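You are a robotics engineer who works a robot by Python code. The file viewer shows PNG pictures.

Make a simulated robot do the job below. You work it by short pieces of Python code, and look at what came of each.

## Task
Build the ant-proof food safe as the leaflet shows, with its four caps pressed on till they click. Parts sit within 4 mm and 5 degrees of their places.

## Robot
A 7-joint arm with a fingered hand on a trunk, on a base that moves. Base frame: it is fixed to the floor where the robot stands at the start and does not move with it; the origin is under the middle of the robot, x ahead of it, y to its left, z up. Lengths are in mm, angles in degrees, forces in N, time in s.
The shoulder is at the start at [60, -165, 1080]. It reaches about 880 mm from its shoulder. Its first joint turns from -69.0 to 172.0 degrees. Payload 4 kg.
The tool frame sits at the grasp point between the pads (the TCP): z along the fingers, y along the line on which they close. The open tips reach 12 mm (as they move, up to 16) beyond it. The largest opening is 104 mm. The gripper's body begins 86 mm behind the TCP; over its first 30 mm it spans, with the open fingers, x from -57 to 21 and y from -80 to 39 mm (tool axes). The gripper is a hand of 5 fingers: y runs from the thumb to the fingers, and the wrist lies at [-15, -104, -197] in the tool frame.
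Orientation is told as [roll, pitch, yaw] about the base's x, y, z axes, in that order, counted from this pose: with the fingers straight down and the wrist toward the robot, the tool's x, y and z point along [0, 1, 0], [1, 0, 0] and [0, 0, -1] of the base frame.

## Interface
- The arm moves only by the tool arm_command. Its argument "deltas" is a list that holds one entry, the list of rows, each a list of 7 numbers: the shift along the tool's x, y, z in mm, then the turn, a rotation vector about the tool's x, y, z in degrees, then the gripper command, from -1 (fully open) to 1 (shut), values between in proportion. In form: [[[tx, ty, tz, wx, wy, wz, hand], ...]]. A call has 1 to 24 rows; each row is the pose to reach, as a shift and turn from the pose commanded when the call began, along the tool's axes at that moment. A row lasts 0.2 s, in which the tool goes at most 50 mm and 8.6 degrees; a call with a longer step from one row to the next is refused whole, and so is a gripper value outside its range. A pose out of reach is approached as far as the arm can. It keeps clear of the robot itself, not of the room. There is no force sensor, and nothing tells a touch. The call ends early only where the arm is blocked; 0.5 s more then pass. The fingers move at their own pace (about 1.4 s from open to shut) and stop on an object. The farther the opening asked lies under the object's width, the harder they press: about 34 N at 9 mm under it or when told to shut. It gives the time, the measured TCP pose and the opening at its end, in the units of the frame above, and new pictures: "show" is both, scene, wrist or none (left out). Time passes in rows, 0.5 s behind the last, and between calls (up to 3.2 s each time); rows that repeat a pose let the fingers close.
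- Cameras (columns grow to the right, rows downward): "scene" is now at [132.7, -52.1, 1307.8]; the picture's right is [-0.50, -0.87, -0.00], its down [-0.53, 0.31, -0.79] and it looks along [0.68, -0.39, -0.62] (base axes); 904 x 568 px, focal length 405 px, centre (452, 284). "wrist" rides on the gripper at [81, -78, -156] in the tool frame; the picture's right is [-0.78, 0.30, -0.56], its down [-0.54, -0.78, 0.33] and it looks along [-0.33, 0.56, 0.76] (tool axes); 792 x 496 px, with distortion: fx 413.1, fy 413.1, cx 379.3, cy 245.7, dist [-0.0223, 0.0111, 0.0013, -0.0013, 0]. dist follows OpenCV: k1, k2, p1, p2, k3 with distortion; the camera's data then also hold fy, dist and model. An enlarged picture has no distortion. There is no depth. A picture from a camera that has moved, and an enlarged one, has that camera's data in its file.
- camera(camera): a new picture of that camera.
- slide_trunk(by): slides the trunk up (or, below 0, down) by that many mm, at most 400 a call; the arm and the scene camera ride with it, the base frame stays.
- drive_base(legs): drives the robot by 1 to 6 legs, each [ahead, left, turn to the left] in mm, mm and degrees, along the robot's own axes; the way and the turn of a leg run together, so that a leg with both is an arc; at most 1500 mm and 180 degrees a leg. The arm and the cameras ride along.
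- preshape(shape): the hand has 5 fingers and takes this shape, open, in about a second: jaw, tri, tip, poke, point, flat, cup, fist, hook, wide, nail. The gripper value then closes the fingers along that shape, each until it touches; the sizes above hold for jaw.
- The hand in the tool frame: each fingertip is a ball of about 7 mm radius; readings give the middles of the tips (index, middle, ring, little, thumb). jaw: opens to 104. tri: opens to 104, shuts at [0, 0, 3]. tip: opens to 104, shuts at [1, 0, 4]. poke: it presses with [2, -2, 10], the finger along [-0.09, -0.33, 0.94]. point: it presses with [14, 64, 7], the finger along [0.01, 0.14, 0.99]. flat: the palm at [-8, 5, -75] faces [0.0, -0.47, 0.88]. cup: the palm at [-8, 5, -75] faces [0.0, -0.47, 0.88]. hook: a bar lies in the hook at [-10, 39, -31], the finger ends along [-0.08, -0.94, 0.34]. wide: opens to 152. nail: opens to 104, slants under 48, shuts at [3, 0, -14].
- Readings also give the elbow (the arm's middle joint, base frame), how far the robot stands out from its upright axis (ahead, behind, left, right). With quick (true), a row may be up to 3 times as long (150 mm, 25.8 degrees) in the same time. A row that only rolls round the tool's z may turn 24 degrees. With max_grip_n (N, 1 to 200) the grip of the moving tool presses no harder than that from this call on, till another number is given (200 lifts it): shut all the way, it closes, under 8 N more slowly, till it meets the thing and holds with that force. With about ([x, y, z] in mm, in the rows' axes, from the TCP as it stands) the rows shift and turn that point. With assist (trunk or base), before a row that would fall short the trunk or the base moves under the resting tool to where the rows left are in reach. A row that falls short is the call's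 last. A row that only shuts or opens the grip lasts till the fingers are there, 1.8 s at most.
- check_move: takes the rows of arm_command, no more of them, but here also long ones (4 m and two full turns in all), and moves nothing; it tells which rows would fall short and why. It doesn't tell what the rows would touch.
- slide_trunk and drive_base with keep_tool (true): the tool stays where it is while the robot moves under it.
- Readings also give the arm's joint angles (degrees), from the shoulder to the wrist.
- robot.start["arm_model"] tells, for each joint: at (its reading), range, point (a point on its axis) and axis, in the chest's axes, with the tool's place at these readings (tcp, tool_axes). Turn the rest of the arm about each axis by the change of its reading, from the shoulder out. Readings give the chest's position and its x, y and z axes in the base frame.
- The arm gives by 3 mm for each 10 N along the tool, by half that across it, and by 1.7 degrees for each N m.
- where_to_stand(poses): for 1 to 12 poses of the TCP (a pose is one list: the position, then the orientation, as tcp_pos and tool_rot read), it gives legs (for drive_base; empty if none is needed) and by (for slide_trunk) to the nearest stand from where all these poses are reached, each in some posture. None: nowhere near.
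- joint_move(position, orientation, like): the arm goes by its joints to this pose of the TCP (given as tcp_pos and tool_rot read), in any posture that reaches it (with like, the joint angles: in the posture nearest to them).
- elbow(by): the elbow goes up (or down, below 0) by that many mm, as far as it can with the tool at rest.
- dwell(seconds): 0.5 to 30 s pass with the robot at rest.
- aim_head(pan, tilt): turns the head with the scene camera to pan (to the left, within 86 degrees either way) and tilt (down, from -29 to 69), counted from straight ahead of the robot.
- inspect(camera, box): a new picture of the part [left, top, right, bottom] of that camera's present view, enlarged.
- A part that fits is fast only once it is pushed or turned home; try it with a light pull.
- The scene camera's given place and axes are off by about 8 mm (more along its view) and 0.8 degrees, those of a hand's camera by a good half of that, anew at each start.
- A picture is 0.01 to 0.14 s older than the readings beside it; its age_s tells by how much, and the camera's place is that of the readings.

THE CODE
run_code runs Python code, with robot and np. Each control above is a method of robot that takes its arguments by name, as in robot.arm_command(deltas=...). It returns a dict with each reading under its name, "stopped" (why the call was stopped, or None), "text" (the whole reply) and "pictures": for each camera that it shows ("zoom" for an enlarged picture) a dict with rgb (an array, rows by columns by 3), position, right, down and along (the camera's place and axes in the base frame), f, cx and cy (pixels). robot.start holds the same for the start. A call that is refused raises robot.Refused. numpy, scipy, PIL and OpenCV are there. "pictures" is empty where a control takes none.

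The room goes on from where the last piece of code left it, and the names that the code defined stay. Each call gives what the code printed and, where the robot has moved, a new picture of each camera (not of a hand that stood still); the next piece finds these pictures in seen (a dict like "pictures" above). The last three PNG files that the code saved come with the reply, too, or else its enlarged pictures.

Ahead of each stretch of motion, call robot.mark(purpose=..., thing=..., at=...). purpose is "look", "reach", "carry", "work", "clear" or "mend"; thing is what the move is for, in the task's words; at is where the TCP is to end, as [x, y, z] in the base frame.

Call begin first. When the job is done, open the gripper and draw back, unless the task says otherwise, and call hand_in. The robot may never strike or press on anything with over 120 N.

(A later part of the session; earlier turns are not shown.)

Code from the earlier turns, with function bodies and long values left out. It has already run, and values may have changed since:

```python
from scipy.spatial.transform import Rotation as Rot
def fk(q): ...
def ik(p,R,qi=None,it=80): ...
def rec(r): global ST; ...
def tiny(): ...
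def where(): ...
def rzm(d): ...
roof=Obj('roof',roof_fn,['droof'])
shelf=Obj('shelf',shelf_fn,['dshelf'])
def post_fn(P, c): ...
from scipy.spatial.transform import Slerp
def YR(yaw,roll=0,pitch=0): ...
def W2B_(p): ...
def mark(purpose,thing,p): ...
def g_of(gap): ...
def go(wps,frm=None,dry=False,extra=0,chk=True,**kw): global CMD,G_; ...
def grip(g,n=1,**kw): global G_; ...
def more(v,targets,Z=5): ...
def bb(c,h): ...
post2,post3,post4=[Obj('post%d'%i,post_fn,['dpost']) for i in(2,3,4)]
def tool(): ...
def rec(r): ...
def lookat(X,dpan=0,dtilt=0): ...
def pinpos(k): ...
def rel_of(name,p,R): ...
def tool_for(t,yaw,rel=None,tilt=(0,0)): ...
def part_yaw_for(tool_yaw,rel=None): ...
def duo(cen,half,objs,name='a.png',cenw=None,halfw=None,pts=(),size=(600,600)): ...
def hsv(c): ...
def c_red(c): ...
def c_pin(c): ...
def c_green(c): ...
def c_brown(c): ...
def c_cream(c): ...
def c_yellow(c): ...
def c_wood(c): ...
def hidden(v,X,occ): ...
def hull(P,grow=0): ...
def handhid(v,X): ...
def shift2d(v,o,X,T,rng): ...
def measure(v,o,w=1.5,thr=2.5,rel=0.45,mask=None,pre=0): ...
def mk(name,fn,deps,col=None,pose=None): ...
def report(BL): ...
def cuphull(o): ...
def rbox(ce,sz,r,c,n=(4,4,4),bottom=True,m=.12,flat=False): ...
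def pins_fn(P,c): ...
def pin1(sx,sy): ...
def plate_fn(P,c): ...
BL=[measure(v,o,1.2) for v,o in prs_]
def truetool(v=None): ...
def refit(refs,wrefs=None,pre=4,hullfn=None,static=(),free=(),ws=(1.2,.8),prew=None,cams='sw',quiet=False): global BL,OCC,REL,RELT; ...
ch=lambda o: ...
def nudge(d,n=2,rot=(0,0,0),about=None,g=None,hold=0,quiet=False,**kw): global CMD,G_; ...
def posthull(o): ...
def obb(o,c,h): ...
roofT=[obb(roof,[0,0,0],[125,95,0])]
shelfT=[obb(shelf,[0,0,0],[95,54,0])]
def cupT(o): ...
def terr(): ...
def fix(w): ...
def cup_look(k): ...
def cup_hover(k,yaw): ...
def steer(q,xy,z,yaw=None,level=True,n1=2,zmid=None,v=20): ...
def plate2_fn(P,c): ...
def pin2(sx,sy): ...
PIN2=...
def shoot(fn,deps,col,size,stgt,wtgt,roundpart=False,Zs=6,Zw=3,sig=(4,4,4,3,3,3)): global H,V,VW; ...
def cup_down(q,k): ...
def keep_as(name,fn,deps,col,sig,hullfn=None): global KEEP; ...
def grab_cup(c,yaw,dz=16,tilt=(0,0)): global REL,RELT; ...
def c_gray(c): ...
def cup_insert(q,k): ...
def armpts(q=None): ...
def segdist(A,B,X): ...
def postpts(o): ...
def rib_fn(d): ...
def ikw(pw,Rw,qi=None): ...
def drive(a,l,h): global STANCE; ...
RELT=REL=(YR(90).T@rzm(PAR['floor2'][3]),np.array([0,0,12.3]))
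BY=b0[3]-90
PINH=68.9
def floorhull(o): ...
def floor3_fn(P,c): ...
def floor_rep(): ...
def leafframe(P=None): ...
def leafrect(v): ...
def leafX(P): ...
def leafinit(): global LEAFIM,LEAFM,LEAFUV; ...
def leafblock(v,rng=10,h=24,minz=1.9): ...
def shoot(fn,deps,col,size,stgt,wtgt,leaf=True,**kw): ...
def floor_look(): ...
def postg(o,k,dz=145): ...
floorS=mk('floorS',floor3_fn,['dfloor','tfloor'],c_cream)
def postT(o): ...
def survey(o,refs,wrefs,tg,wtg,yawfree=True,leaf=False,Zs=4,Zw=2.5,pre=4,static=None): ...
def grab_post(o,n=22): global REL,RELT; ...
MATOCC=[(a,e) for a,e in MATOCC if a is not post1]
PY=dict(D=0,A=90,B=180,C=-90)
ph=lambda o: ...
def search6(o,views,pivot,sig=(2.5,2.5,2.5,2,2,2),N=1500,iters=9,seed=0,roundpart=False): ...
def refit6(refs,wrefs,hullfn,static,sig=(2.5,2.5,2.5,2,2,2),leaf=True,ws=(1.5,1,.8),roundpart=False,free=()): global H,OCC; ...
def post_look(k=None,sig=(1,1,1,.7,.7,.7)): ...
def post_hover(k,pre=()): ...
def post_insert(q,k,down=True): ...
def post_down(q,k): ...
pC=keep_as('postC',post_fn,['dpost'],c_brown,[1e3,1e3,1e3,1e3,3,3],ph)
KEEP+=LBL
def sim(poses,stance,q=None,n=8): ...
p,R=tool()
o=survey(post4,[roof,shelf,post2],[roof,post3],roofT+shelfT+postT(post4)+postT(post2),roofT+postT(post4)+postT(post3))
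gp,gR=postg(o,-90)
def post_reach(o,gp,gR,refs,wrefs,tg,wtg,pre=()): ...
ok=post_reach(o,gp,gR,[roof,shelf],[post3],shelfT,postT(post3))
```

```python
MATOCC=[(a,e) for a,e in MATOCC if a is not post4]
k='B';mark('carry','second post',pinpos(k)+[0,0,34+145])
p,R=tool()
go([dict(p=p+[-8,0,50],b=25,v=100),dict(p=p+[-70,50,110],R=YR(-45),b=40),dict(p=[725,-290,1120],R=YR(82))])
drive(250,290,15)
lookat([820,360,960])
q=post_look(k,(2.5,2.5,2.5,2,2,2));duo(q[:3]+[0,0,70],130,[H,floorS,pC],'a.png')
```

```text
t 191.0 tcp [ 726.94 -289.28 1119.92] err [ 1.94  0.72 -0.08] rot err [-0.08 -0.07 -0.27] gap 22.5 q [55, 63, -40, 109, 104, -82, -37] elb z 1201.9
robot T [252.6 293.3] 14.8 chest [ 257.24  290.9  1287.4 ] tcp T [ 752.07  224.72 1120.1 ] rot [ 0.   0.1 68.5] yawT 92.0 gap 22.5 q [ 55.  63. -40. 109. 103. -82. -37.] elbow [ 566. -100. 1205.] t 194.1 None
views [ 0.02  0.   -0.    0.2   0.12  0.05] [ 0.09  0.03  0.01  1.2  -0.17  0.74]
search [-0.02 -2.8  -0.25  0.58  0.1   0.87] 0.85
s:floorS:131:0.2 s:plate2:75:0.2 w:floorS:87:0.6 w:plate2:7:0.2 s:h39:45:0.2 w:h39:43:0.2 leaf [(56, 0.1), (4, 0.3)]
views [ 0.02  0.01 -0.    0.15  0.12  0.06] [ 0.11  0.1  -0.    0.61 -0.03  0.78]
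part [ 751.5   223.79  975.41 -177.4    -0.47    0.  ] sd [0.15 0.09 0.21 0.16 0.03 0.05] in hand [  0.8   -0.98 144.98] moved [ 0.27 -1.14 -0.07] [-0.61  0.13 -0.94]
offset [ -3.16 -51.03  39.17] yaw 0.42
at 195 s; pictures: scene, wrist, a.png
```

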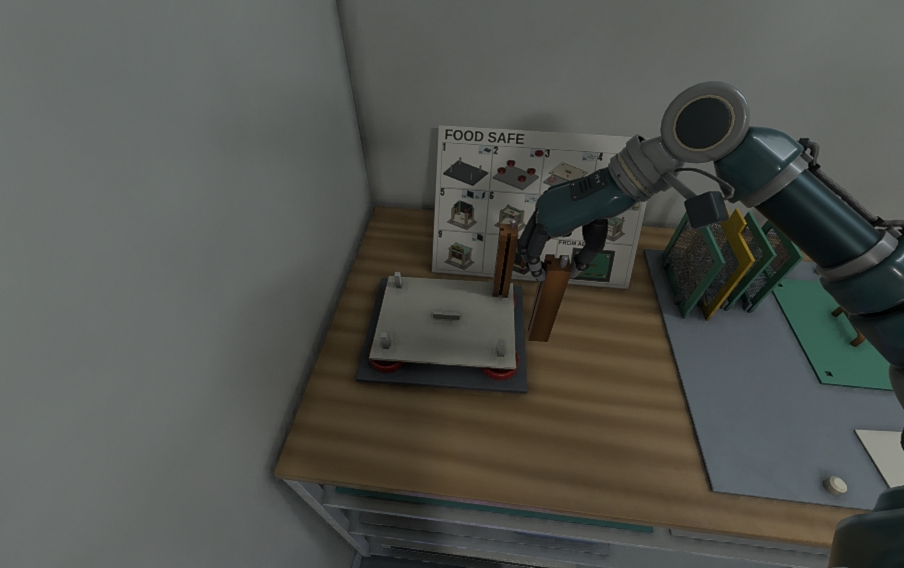

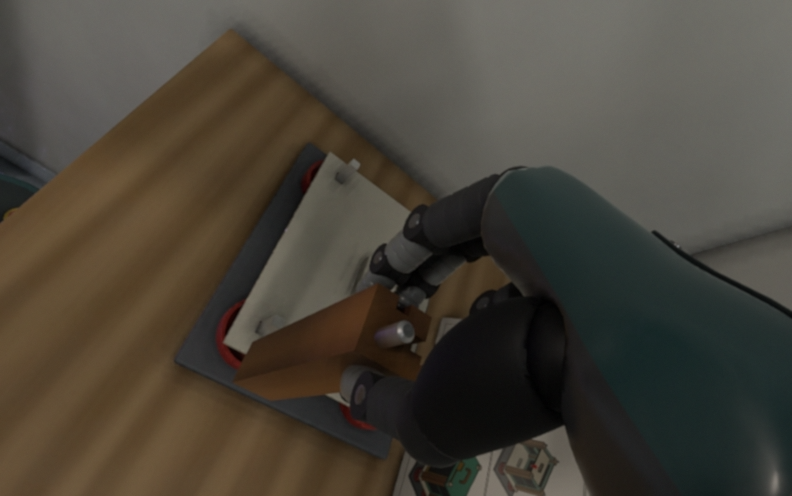

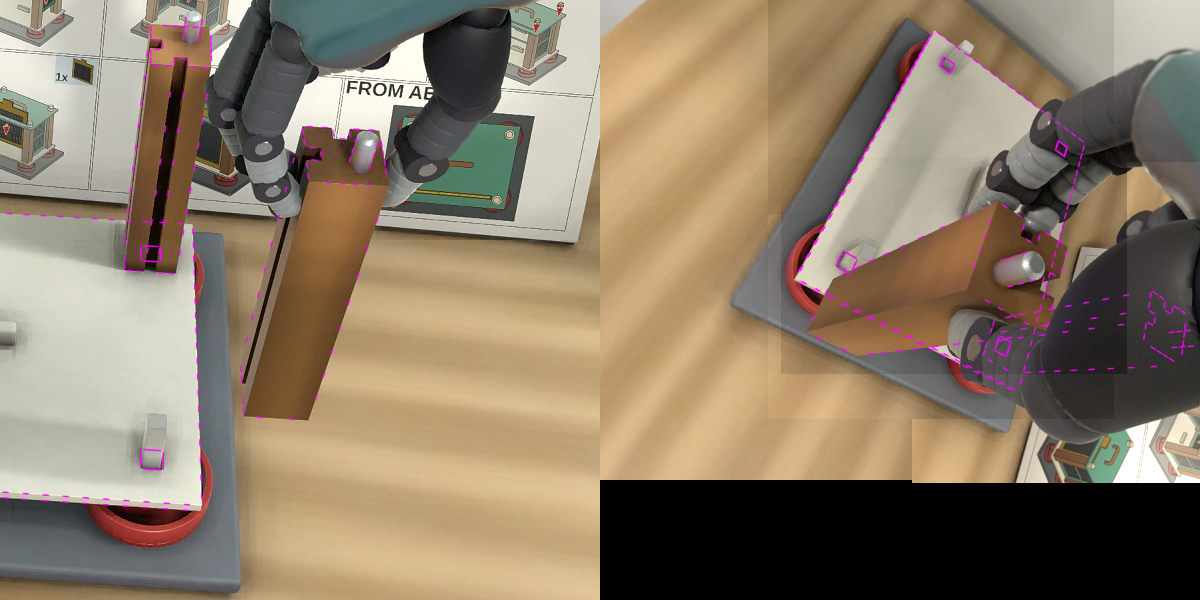

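```python
def post_insert(q,k,down=True):
    r0=RELT[1].copy();pp=pinpos(k);py=BY+PY[k]
    steer(q,pp,pp[2]+PINH-4,py)
    q=post_look(k)
    if q[2]-pp[2]-PINH<-1.8 and abs(RELT[1]-r0)[2]<.8 and down: q=post_down(q,k)
    else: print('NOT IN')
    return q
def good(): return all(x[3]<.8 and x[2]>20 for x in report(BL) if x[1]==H.name)
q=post_hover(k);duo(q[:3]+[0,0,30],90,[H,PIN2[k]],'a.png')
if good() and np.linalg.norm(q[:2]-pinpos(k)[:2])<4:
    q=post_insert(q,k);duo(q[:3]+[0,0,70],110,[H,floorS],'b.png')
```

```text
t 197.3 tcp [ 754.57  276.66 1090.92] err [ 0.12  0.81 -0.31] rot err [-0.06 -0.02 -0.02] gap 22.5 q [55, 55, -44, 109, 96, -80, -32] elb z 1182.4
views [0.02 0.01 0.   0.28 0.12 0.15] [ 0.04 -0.11  0.12  1.3  -0.07  0.83]
search [-0.52 -0.51  0.35 -0.04 -0.02 -0.32] 0.78
s:floorS:120:0.2 s:plate2:67:0.1 w:floorS:113:1.0 w:plate2:5:0.1 s:h40:40:0.2 w:h40:43:0.3 leaf [(49, 0.2)]
views [0.02 0.02 0.   0.17 0.1  0.17] [ 0.16 -0.    0.09  0.39  0.84  0.61]
part [ 754.14  274.6   945.5  -177.88    0.06   -0.21] sd [0.15 0.09 0.25 0.17 0.04 0.06] in hand [  1.02  -1.07 144.96] moved [ 0.22 -0.09 -0.02] [0.02 0.08 0.03]
offset [-0.52 -0.22  9.26] yaw -0.07
t 198.5 tcp [ 754.73  278.23 1077.56] err [ 0.18  1.54 -0.1 ] rot err [ 0.13 -0.12 -0.1 ] gap 22.5 q [54, 56, -44, 109, 94, -78, -32] elb z 1176.2
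views [ 0.02  0.01  0.    0.22  0.18 -0.03] [-0.01 -0.11 -0.01  1.09  0.04 -0.98]
search [-0.47 -0.4   0.08  0.01 -0.11 -0.22] 0.77
s:floorS:115:0.2 s:plate2:67:0.1 w:floorS:114:1.0 w:plate2:5:0.1 s:h41:42:0.2 w:h41:43:0.2 leaf [(49, 0.2)]
views [ 0.02  0.01  0.    0.15  0.18 -0.02] [ 0.07  0.06 -0.02 -0.25  0.6  -1.12]
part [ 754.83  275.41  933.18 -177.86   -0.05    0.32] sd [0.14 0.08 0.25 0.16 0.04 0.06] in hand [  0.83  -0.99 145.04] moved [-0.19  0.08  0.08] [-0.01 -0.06 -0.04]
offset [ 0.17  0.59 -3.06] yaw -0.05
t 200.2 tcp [ 755.17  276.33 1045.26] err [-0.19 -1.48  0.31] rot err [ 0.12  0.17 -0.03] gap 22.1 q [50, 56, -45, 108, 93, -75, -35] elb z 1166.5
views [0.02 0.01 0.   0.24 0.01 0.09] [-0.07 -0.12  0.08  1.93 -0.83  0.06]
search [-0.85 -0.51  0.2  -0.09 -0.4  -1.78] 0.8
s:floorS:104:0.2 s:plate2:72:0.1 w:floorS:97:0.7 w:plate2:4:0.1 s:h42:42:0.3 w:h42:26:0.4 leaf [(55, 0.1)]
views [ 0.01  0.01 -0.    0.18 -0.06  0.08] [ 0.    0.14  0.07  0.04 -0.24  0.06]
part [ 754.74  274.73  901.65 -179.46   -0.02    0.17] sd [0.14 0.09 0.3  0.23 0.04 0.07] in hand [  0.6   -1.29 143.89] moved [-0.22 -0.29 -1.14] [ 0.13 -0.29  1.49]
offset [  0.08  -0.1  -34.59] yaw -1.65
above floor 0.7756105127991759
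at 200 s; pictures: scene, wrist, a.png, b.png
```

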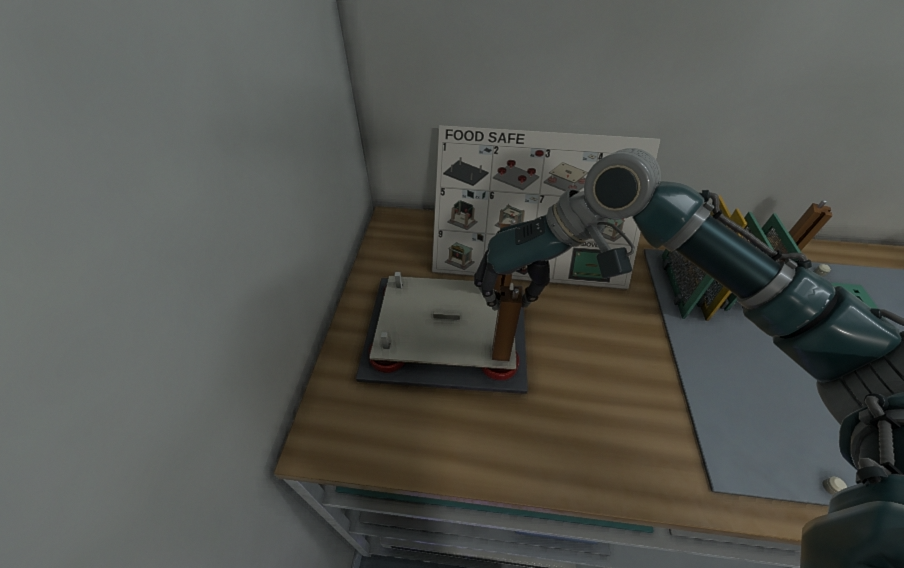

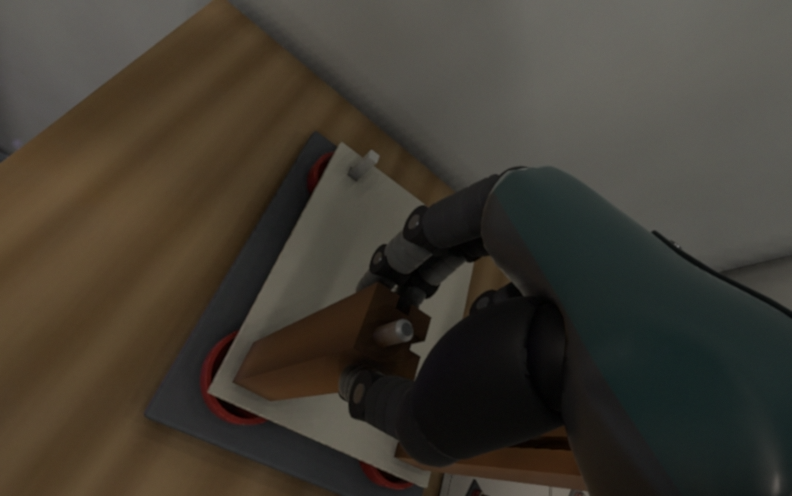

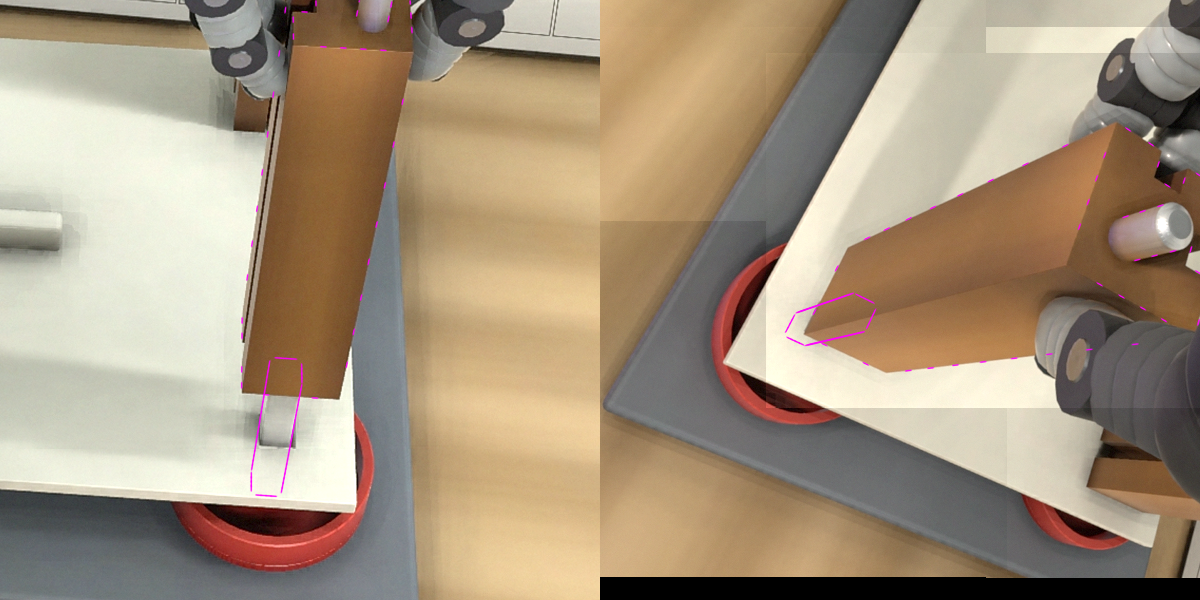

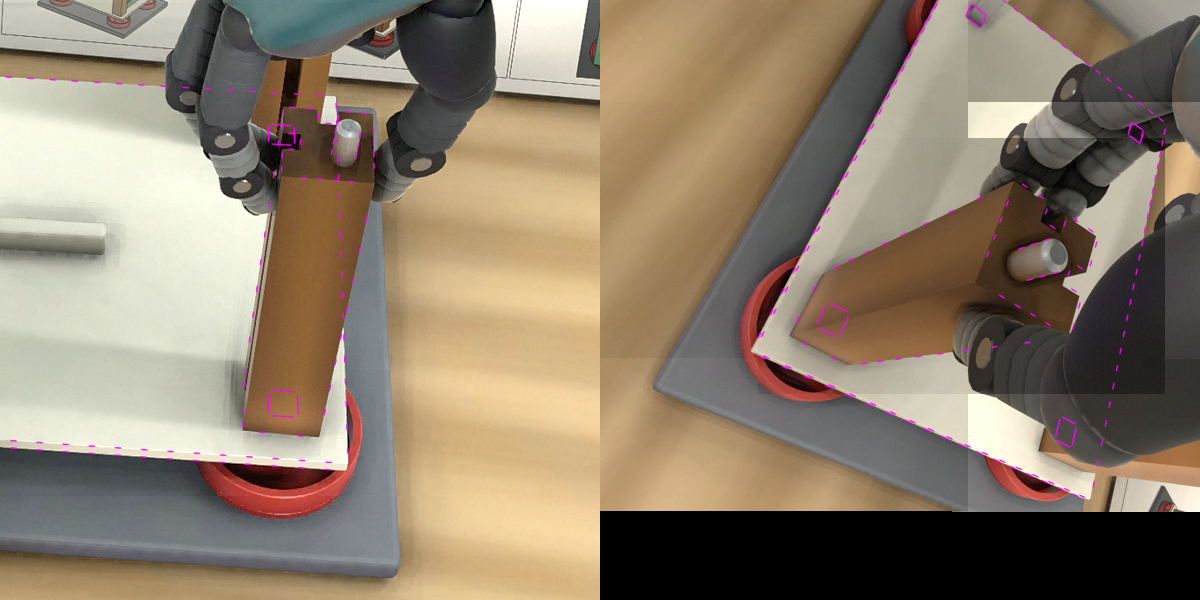

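```python
pB=keep_as('postB',post_fn,['dpost'],c_brown,[1e3,1e3,1e3,1e3,3,3],ph);KEEP+=LBL
p,R=tool();mark('clear','second post',p+[0,0,75])
grip(g_of(52))
gp,gR=postg(post3,90);mark('reach','third post',gp)
go([dict(p=p+[0,0,80],b=22),dict(p=[900,-40,1115],R=gR)])
drive(250,-280,15)
lookat([950,-520,940])
o=survey(post3,[roof,shelf,post2],[roof,post2],roofT+shelfT+postT(post3)+postT(post2),roofT+postT(post3)+postT(post2))
gp,gR=postg(o,90)
duo(gp-[0,0,50],130,[o],'a.png')
```

```text
gap 51.1 tips [[8.9, 32.2, 4.2], [-8.0, 33.2, 4.3], [-25.2, -7.6, -57.2], [-37.1, -7.7, -63.3], [0.4, -34.5, 3.6]] tcp [ 755.47  276.96 1044.94] None
t 204.9 tcp [ 900.53  -41.06 1115.91] err [ 0.53 -1.06  0.91] rot err [-0.03 -0.1   0.08] gap 51.2 q [49, 77, -34, 79, 94, -70, -25] elb z 1248.0
robot T [ 245.4 -273.4] 15.0 chest [ 251.13 -278.13 1287.7 ] tcp T [ 896.14 -604.18 1116.  ] rot [-0.1 -0.3 12.2] yawT 35.7 gap 51.2 q [ 49.  77. -34.  79.  94. -70. -25.] elbow [ 507. -716. 1245.] t 209.2 None
s:roof:98:0.5 s:shelf:40:0.1 s:post2:59:0.1 s:post3_100:72:0.2 w:roof:75:0.4 w:post2:50:0.2 w:post3_100:76:0.2 leaf []
views [-0.04 -0.03  0.01  0.26 -0.39  0.05] [ 0.12 -0.1  -0.04  0.28 -0.44 -0.17]
moved [ 0.08 -0.03  0.01 -0.24  0.    0.  ] tool error (array([0.2 , 0.71, 0.34]), array([0.08, 0.03, 0.13]))
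at 211 s; pictures: scene, wrist, a.png
```

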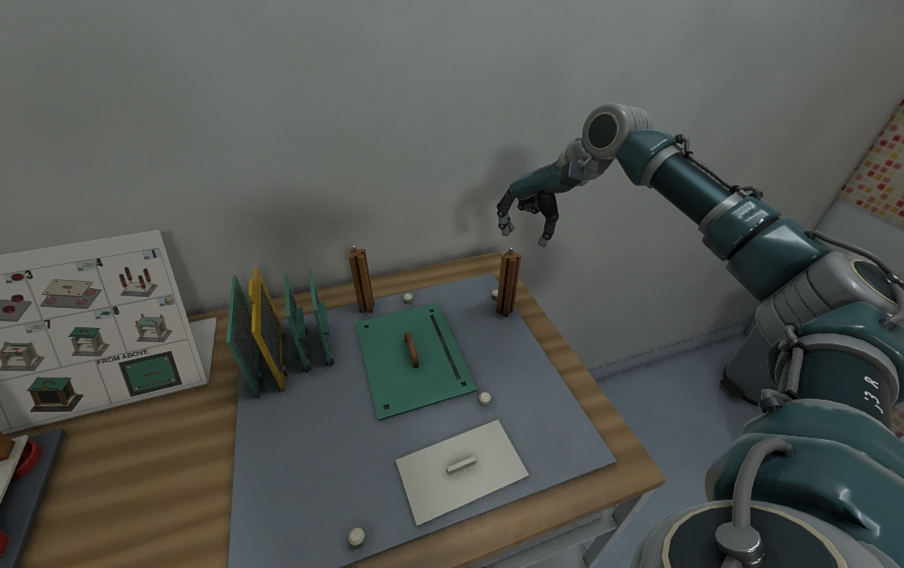

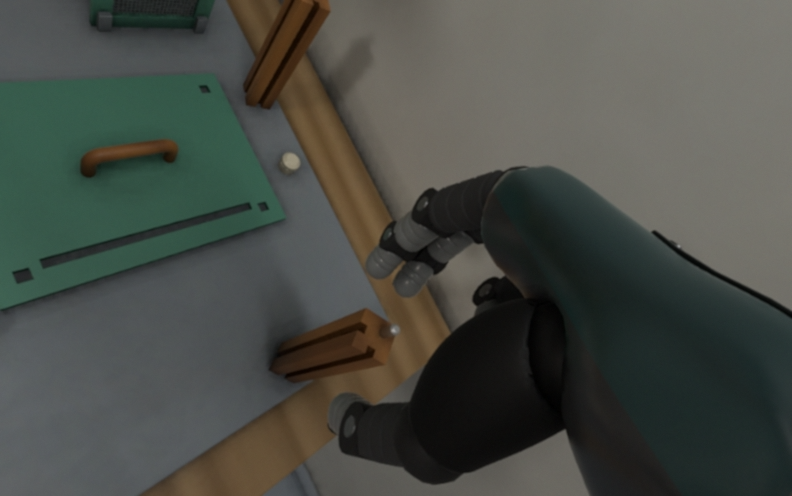

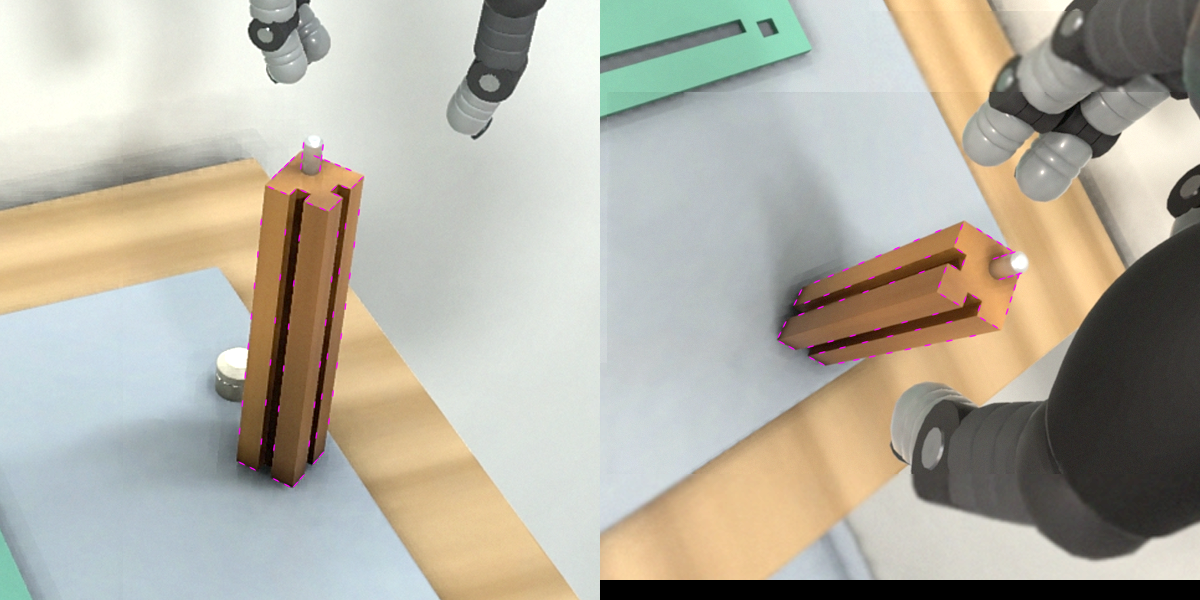

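```python
ok=post_reach(o,gp,gR,[roof,shelf],[roof],shelfT,roofT)
assert ok
grab_post(o)
MATOCC=[(a,e) for a,e in MATOCC if a is not post3]
k='D';mark('carry','third post',pinpos(k)+[0,0,34+145])
p,R=tool()
go([dict(p=p+[-5,0,55],b=30,v=100),dict(p=p+[-90,80,115],R=YR(48),b=40),dict(p=[675,-175,1122],R=YR(92))])
drive(250,290,15)
lookat([820,360,960])
q=post_look(k,(2.5,2.5,2.5,2,2,2));duo(q[:3]+[0,0,70],130,[H,floorS,pB],'a.png')
```

```text
t 212.7 tcp [ 962.71 -619.29 1003.14] err [ 0.65 -0.23  0.08] rot err [ 0.21 -0.02  0.38] gap 51.2 q [50, 61, -35, 55, 88, -65, -41] elb z 1189.9
s:roof:98:0.9 s:shelf:40:0.1 s:post3_100:70:0.2 w:roof:38:0.3 w:post3_100:73:0.3 leaf []
views [-0.06 -0.03 -0.    0.15 -0.53  0.08] [ 0.04 -0.14 -0.05  0.38  0.38 -0.03]
post in hand [ 1.15  0.4  -0.36] [ 0.04 -0.17  0.35] ('w', 'post3_100', 73, 0.28)
gap 20.7 tips [[9.6, 13.7, 3.8], [-8.5, 14.4, 2.6], [-24.9, -6.5, -56.8], [-36.3, -7.5, -63.1], [-0.3, -20.1, 3.2]] tcp [ 962.14 -618.37 1003.37] None
t 218.3 tcp [ 672.63 -174.65 1121.8 ] err [-2.37  0.35 -0.2 ] rot err [-0.34 -0.05  0.17] gap 17.8 q [61, 40, -48, 119, 85, -83, -8] elb z 1168.6
robot T [245.1 298.2] 15.6 chest [ 247.91  294.8  1289.5 ] tcp T [ 669.81  396.36 1122.1 ] rot [-0.1  0.2 69.1] yawT 92.6 gap 17.4 q [ 61.  40. -48. 119.  85. -83.  -8.] elbow [ 634.   17. 1169.] t 222.2 None
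views [ 0.02  0.04  0.02  0.18 -0.05  0.1 ] [-0.03  0.01 -0.02 -0.07 -0.1  -0.69]
search [ 0.9  -5.79  1.23  0.56  0.56  0.9 ] 0.77
s:floorS:88:0.2 s:plate2:60:0.1 w:floorS:14:0.1 w:plate2:6:0.1 s:h43:51:0.3 w:h43:67:0.2 leaf [(24, 0.1)]
views [ 0.02  0.04  0.02  0.17 -0.05  0.11] [ 0.    0.04  0.03 -0.13  0.27 -0.76]
part [668.41 391.4  978.43   2.28   0.03   0.34] sd [0.21 0.12 0.4  0.13 0.03 0.06] in hand [  1.55  -4.6  143.38] moved [ 0.83 -4.89 -1.26] [-0.32  0.59 -0.12]
offset [-218.52  -88.62   42.19] yaw 0.09
at 223 s; pictures: scene, wrist, a.png
```

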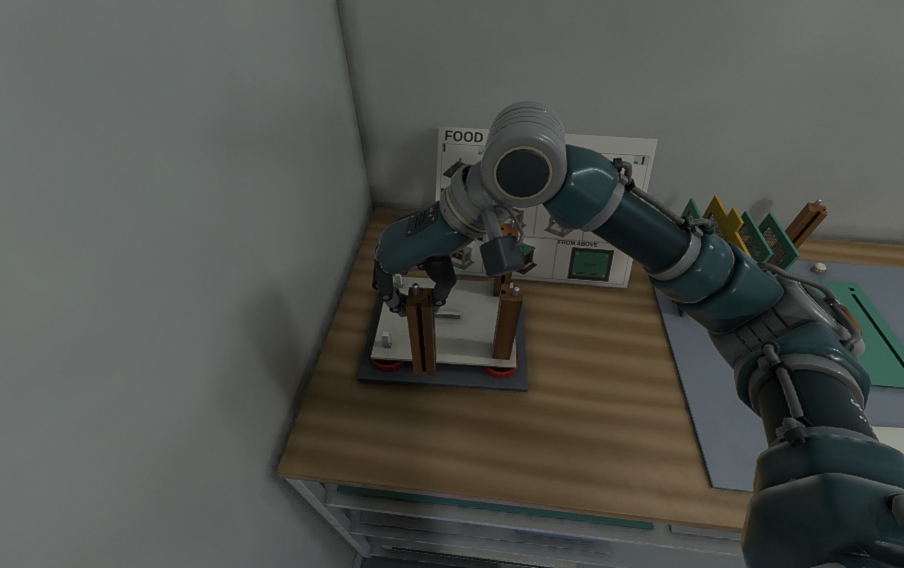

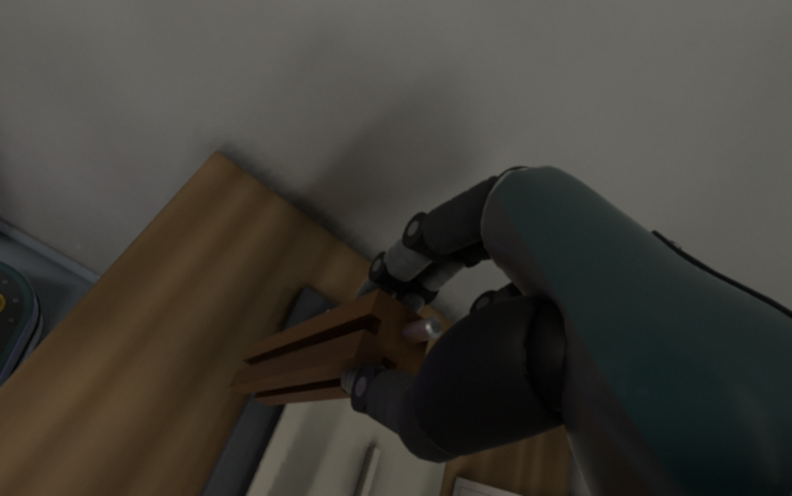

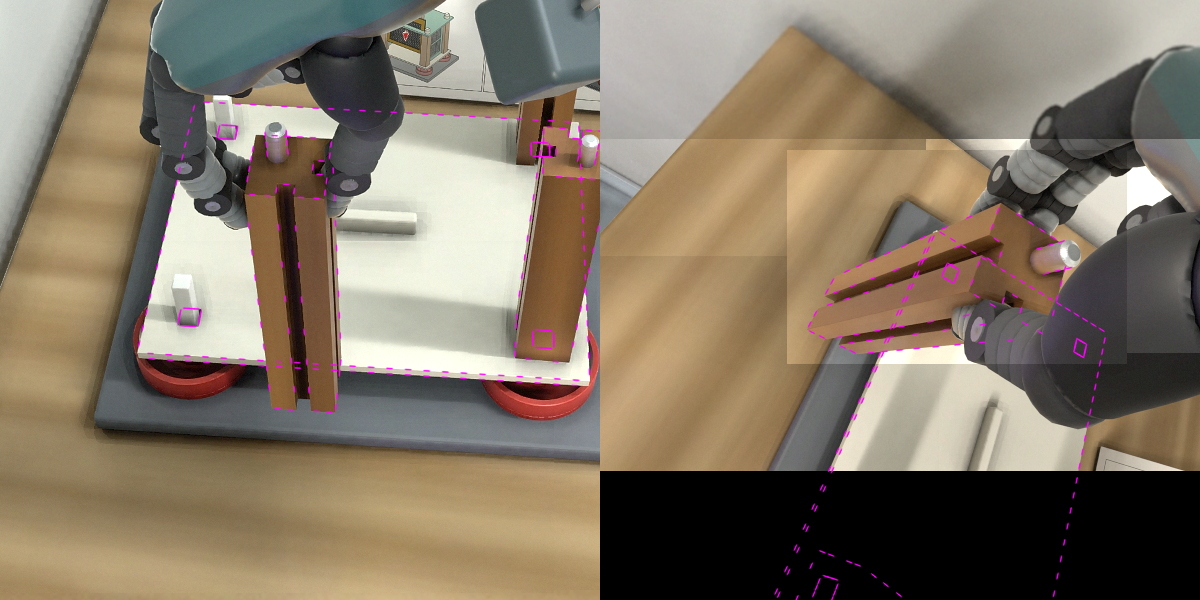

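```python
q=post_hover(k);duo(q[:3]+[0,0,30],90,[H,PIN2[k]],'a.png')
if good() and np.linalg.norm(q[:2]-pinpos(k)[:2])<4:
    q=post_insert(q,k);duo(q[:3]+[0,0,70],110,[H,floorS],'b.png')
```

```text
t 226.0 tcp [ 886.54  485.78 1088.59] err [-0.78 -0.19 -0.53] rot err [0.04 0.09 0.21] gap 17.3 q [73, 15, -52, 57, 82, -81, -44] elb z 1205.4
views [ 0.01  0.02 -0.    0.05 -0.01  0.11] [ 0.1  -0.12  0.04  2.39 -0.15 -0.07]
search [ 1.05  0.28 -0.43 -0.12 -0.25  0.82] 0.76
s:floorS:107:0.1 s:plate2:66:0.2 w:floorS:35:0.1 w:plate2:43:0.1 s:h44:56:0.3 w:h44:63:0.4 leaf [(43, 0.1)]
views [ 0.01  0.01 -0.    0.09 -0.05  0.1 ] [ 0.08 -0.07  0.02  2.05 -0.3  -0.18]
part [888.29 481.35 946.45   3.7   -0.1    0.02] sd [0.15 0.09 0.24 0.13 0.04 0.08] in hand [  0.09  -4.85 143.46] moved [-1.46 -0.25  0.08] [ 0.14 -0.17 -1.22]
offset [ 1.36  1.33 10.21] yaw 1.51
t 227.5 tcp [ 887.42  482.78 1076.18] err [ 2.17 -1.47  1.8 ] rot err [ 0.21 -0.31 -0.08] gap 17.3 q [72, 16, -52, 59, 81, -79, -43] elb z 1193.9
views [ 0.01  0.01 -0.01  0.1   0.04  0.05] [ 0.03 -0.23  0.15  1.34 -0.92 -0.23]
search [ 0.26  0.18 -0.59  0.17  0.07  0.1 ] 0.76
s:floorS:101:0.1 s:plate2:66:0.2 w:floorS:30:0.2 w:plate2:43:0.1 s:h45:56:0.3 w:h45:62:0.3 leaf [(39, 0.2)]
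views [ 0.01  0.01 -0.01  0.15 -0.01  0.02] [-0.03 -0.12  0.08  0.59 -1.47 -0.39]
part [887.58 479.2  933.74   1.98   0.31  -0.16] sd [0.15 0.09 0.24 0.13 0.04 0.07] in hand [  0.46  -4.42 143.3 ] moved [ 0.36  0.43 -0.17] [-0.21  0.12  0.03]
offset [ 0.64 -0.82 -2.49] yaw -0.2
t 229.3 tcp [ 885.86  484.72 1043.97] err [-1.28  0.34  0.98] rot err [-0.27  0.07 -0.25] gap 17.2 q [70, 16, -54, 57, 81, -76, -45] elb z 1184.8
views [ 0.01  0.02 -0.01  0.13 -0.1   0.28] [ 0.1  -0.1   0.02  1.59  0.07  0.76]
search [ 0.19 -0.13 -0.21  0.05 -0.11  0.11] 0.8
s:floorS:90:0.1 s:plate2:66:0.2 w:floorS:30:0.1 w:plate2:42:0.1 s:h46:59:0.3 w:h46:64:0.3 leaf [(41, 0.2)]
views [ 0.01  0.02 -0.01  0.13 -0.14  0.29] [ 0.05 -0.01 -0.03  1.09 -0.38  0.39]
part [887.2  479.74 901.2    2.13  -0.18  -0.03] sd [0.13 0.09 0.23 0.13 0.04 0.07] in hand [  0.48  -4.67 143.27] moved [ 0.03 -0.26 -0.03] [-0.    0.02 -0.11]
offset [  0.26  -0.28 -35.03] yaw -0.05
above floor 0.3279728050633821
at 229 s; pictures: scene, wrist, a.png, b.png
```

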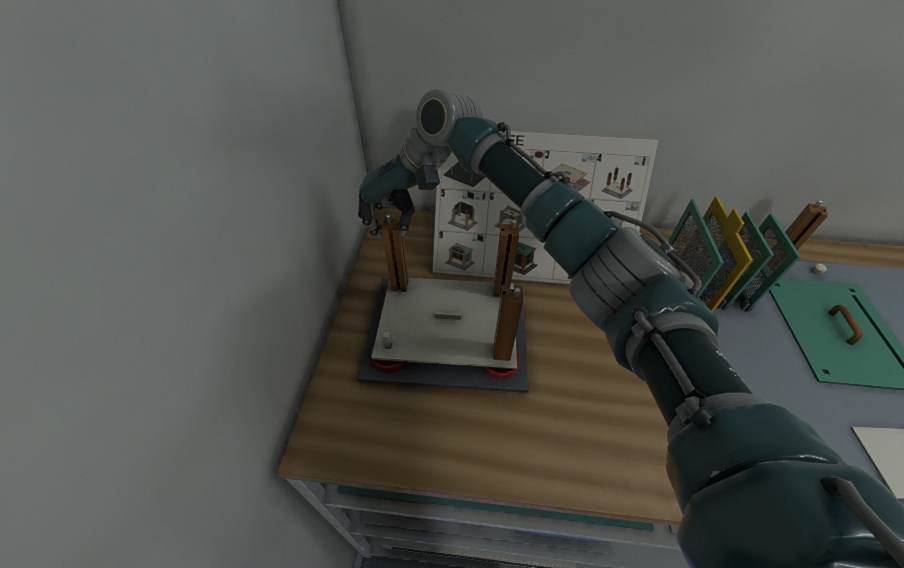

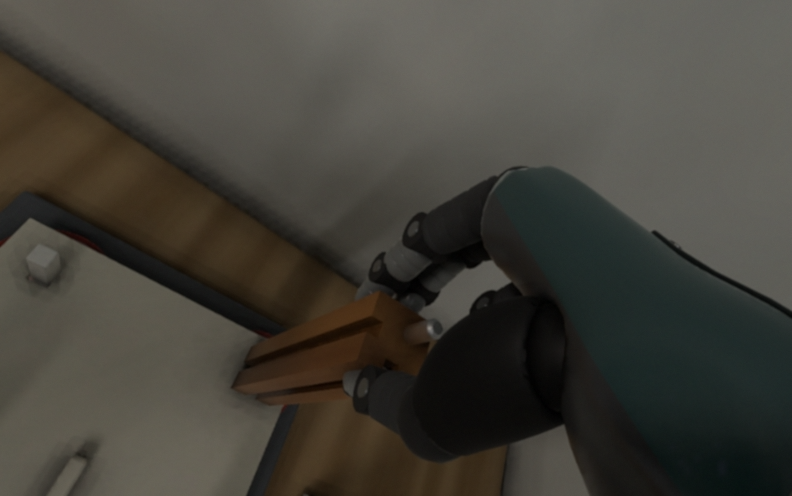

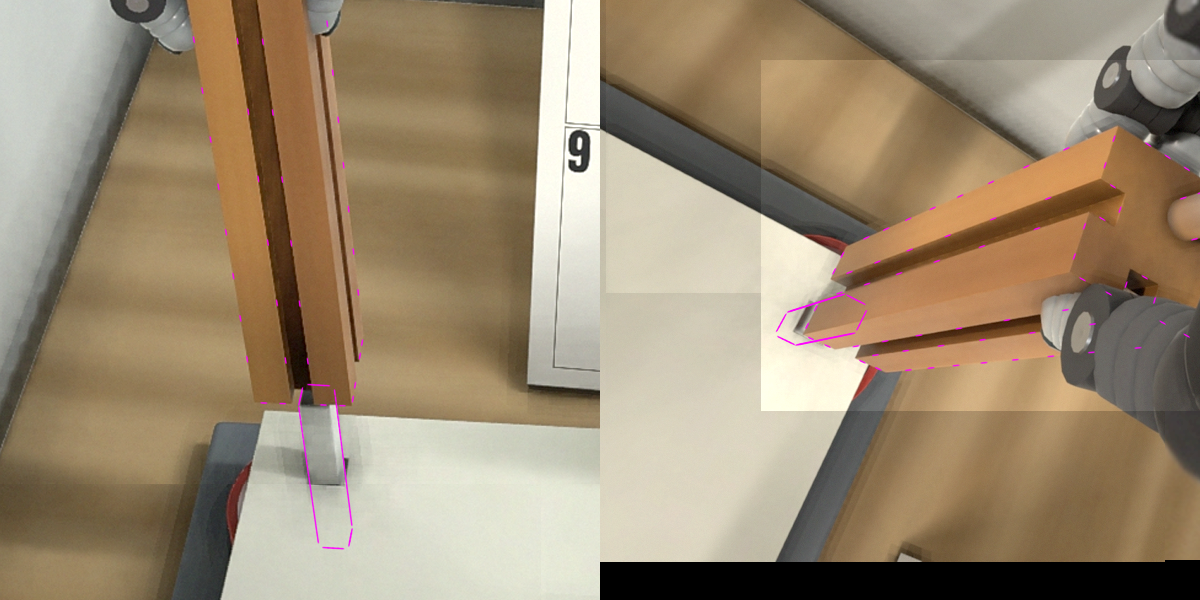

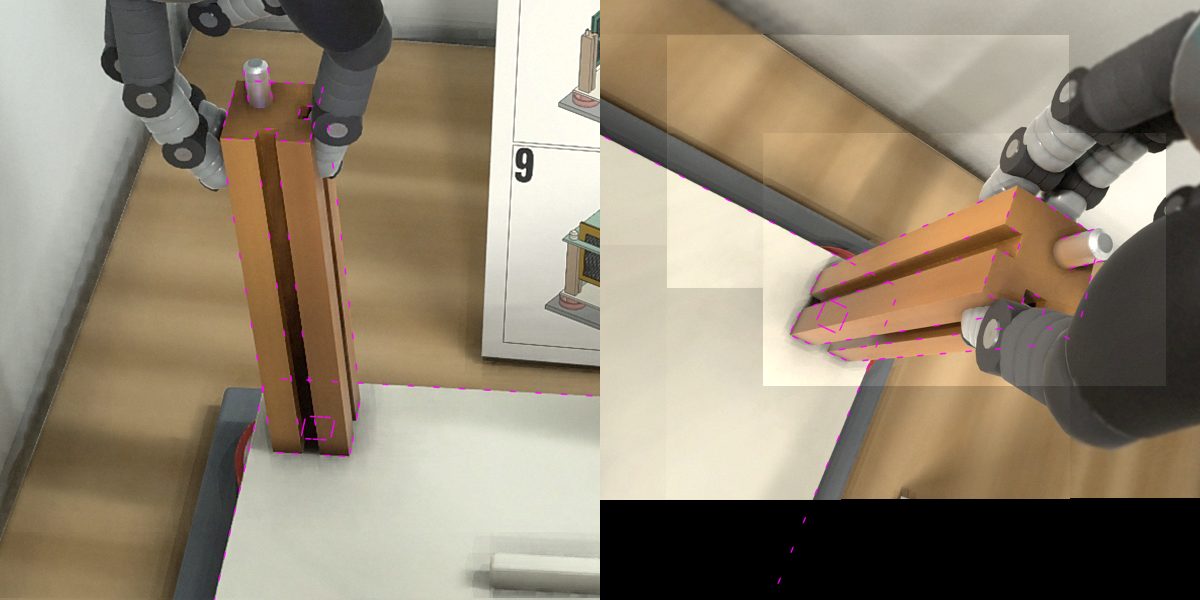

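```python
pD=keep_as('postD',post_fn,['dpost'],c_brown,[1e3,1e3,1e3,1e3,3,3],ph);KEEP+=LBL
p,R=tool();mark('clear','third post',p+[0,0,80])
grip(g_of(52))
gp,gR=postg(post2,0);mark('reach','fourth post',gp)
go([dict(p=p+[0,0,90],b=25),dict(p=[960,120,1125],R=gR)])
drive(250,-150,15)
lookat([1000,-300,940])
o=survey(post2,[roof,shelf],[roof],roofT+shelfT+postT(post2),roofT+postT(post2))
more(V,[bb([990,-150,950],[100,85,100])],5);more(VW,[bb([990,-150,950],[100,85,100])],3);VP,VWP=V,VW
gp,gR=postg(o,0)
duo(gp-[0,0,50],130,[o],'a.png')
```

```text
gap 53.2 tips [[9.0, 32.7, 3.1], [-9.5, 33.4, 4.2], [-24.9, -7.2, -57.5], [-35.7, -8.4, -61.6], [-0.1, -35.0, 2.8]] tcp [ 886.77  485.39 1042.56] None
t 235.4 tcp [ 960.49  119.02 1124.34] err [ 0.49 -0.98 -0.66] rot err [-0.    0.57  0.1 ] gap 52.8 q [67, 52, -48, 86, 42, -91, 53] elb z 1212.7
robot T [ 247.9 -154.8] 14.6 chest [ 252.84 -157.66 1288.2 ] tcp T [ 961.66 -341.57 1126.2 ] rot [  0.    0.5 -42.6] yawT -19.1 gap 52.8 q [ 67.  52. -48.  86.  42. -91.  53.] elbow [ 614. -497. 1214.] t 239.3 None
s:roof:98:0.4 s:shelf:40:0.1 s:post2_112:59:0.3 w:roof:53:0.3 w:post2_112:58:0.2 leaf []
views [-0.04 -0.04  0.01  0.33 -0.31  0.06] [-0.04 -0.03 -0.02 -0.59  0.11 -0.76]
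moved [-0.11  0.11 -0.    0.03  0.    0.  ] tool error (array([-0.57,  0.89,  0.15]), array([ 0.02,  0.05, -0.  ]))
at 240 s; pictures: scene, wrist, a.png
```

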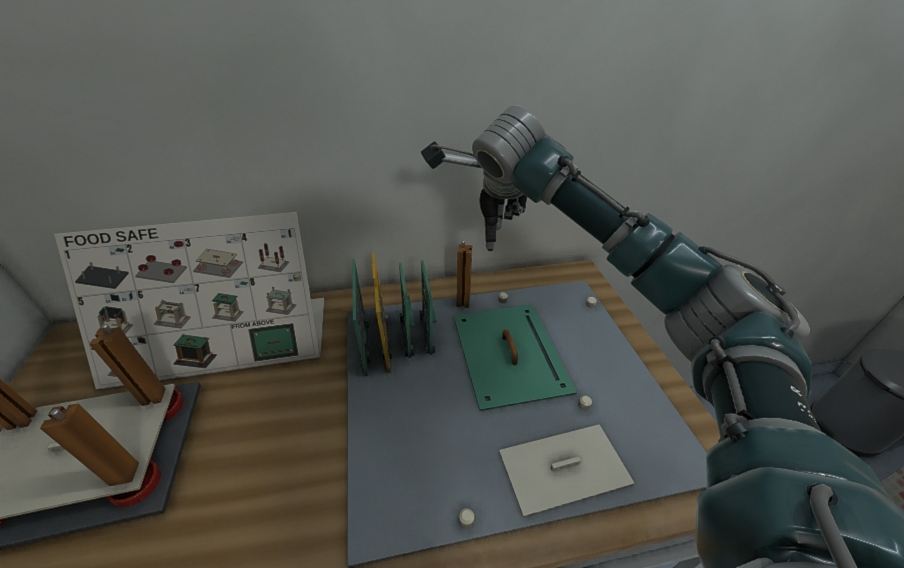

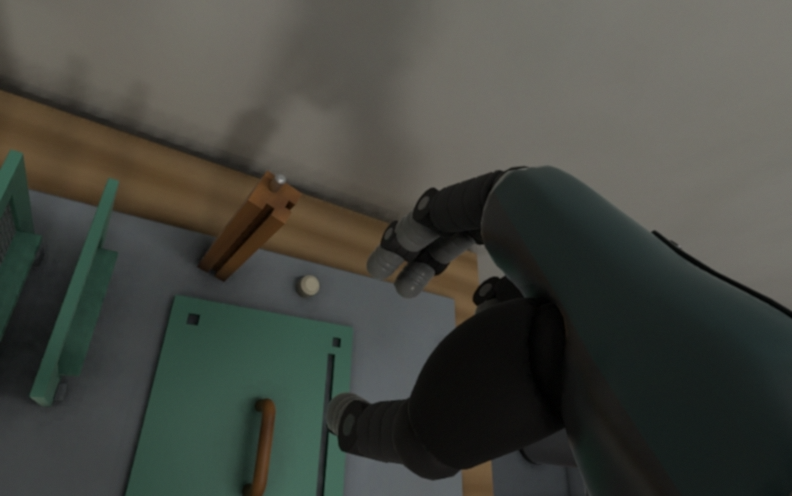

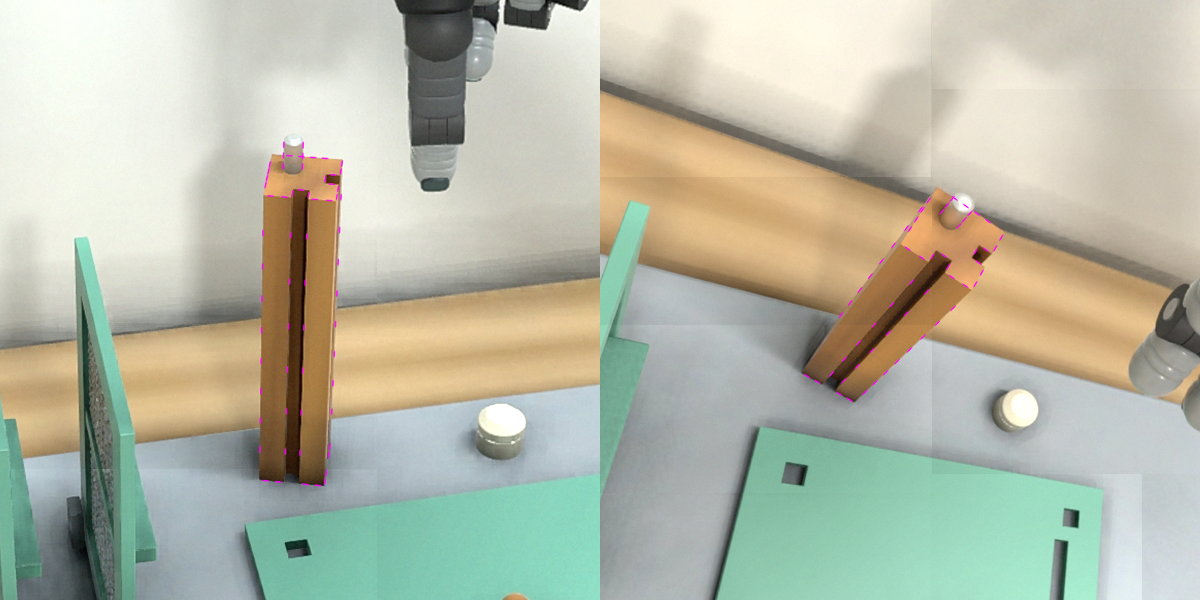

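```python
ok=post_reach(o,gp,gR,[roof,shelf],[roof],shelfT,roofT)
assert ok
grab_post(o)
MATOCC=[]
k='A';mark('carry','fourth post',pinpos(k)+[0,0,34+145])
p,R=tool()
go([dict(p=p+[-5,0,70],b=35,v=100),dict(p=[810,-300,1122],R=YR(30),b=80),dict(p=[675,-20,1122],R=YR(92))])
drive(250,290,15)
lookat([820,360,960])
q=post_look(k,(2.5,2.5,2.5,2,2,2));duo(q[:3]+[0,0,70],130,[H,floorS,pD],'a.png')
```

```text
t 243.1 tcp [1075.98 -320.33 1004.34] err [1.5  1.2  0.65] rot err [-0.07 -0.17 -0.01] gap 52.9 q [68, 33, -51, 46, 34, -66, 43] elb z 1186.6
s:roof:98:0.8 s:shelf:40:0.2 s:post2_112:42:0.3 w:roof:16:0.3 w:post2_112:52:0.4 leaf []
views [-0.05 -0.05  0.02  0.46 -0.43  0.1 ] [-0.07 -0.15 -0.08  0.98  0.89 -0.53]
post in hand [-0.12 -0.84  0.89] [ 0.07 -0.04  0.07] ('w', 'post2_112', 52, 0.38)
gap 20.1 tips [[7.8, 17.4, 4.9], [-10.5, 17.0, 2.7], [-24.9, -6.6, -63.9], [-37.0, -8.1, -68.8], [-0.6, -17.6, 2.9]] tcp [1074.7  -320.57 1004.8 ] None
t 250.6 tcp [ 673.64  -22.38 1121.97] err [-1.36 -2.38 -0.03] rot err [-0.02 -0.   -0.01] gap 19.7 q [65, 35, -54, 116, 83, -80, -5] elb z 1180.1
robot T [252.7 291.2] 14.7 chest [ 255.01  292.77 1288.7 ] tcp T [ 676.38  428.88 1122.9 ] rot [ 0.   0.  68.9] yawT 92.4 gap 19.2 q [ 65.  35. -54. 116.  83. -80.  -5.] elbow [ 655.   41. 1182.] t 253.8 None
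views [0.02 0.03 0.01 0.08 0.11 0.08] [ 0.04  0.    0.04 -0.18 -0.54  0.22]
search [ 0.28 -2.01  0.58  0.01 -0.23  0.75] 0.79
s:floorS:67:0.1 s:plate2:56:0.1 w:floorS:13:0.1 w:plate2:3:0.2 s:h47:46:0.2 w:h47:48:0.2 leaf [(23, 0.1)]
views [0.03 0.03 0.01 0.1  0.13 0.11] [ 0.04 -0.02  0.05  0.04 -0.61  0.15]
part [676.78 425.53 976.96  92.58  -0.16   0.1 ] sd [0.23 0.13 0.42 0.17 0.06 0.04] in hand [ -0.73  -3.28 145.19] moved [-0.53 -2.25 -0.7 ] [ 0.05 -0.12 -0.25]
offset [-70.26 -49.14  40.73] yaw 0.4
at 255 s; pictures: scene, wrist, a.png
```

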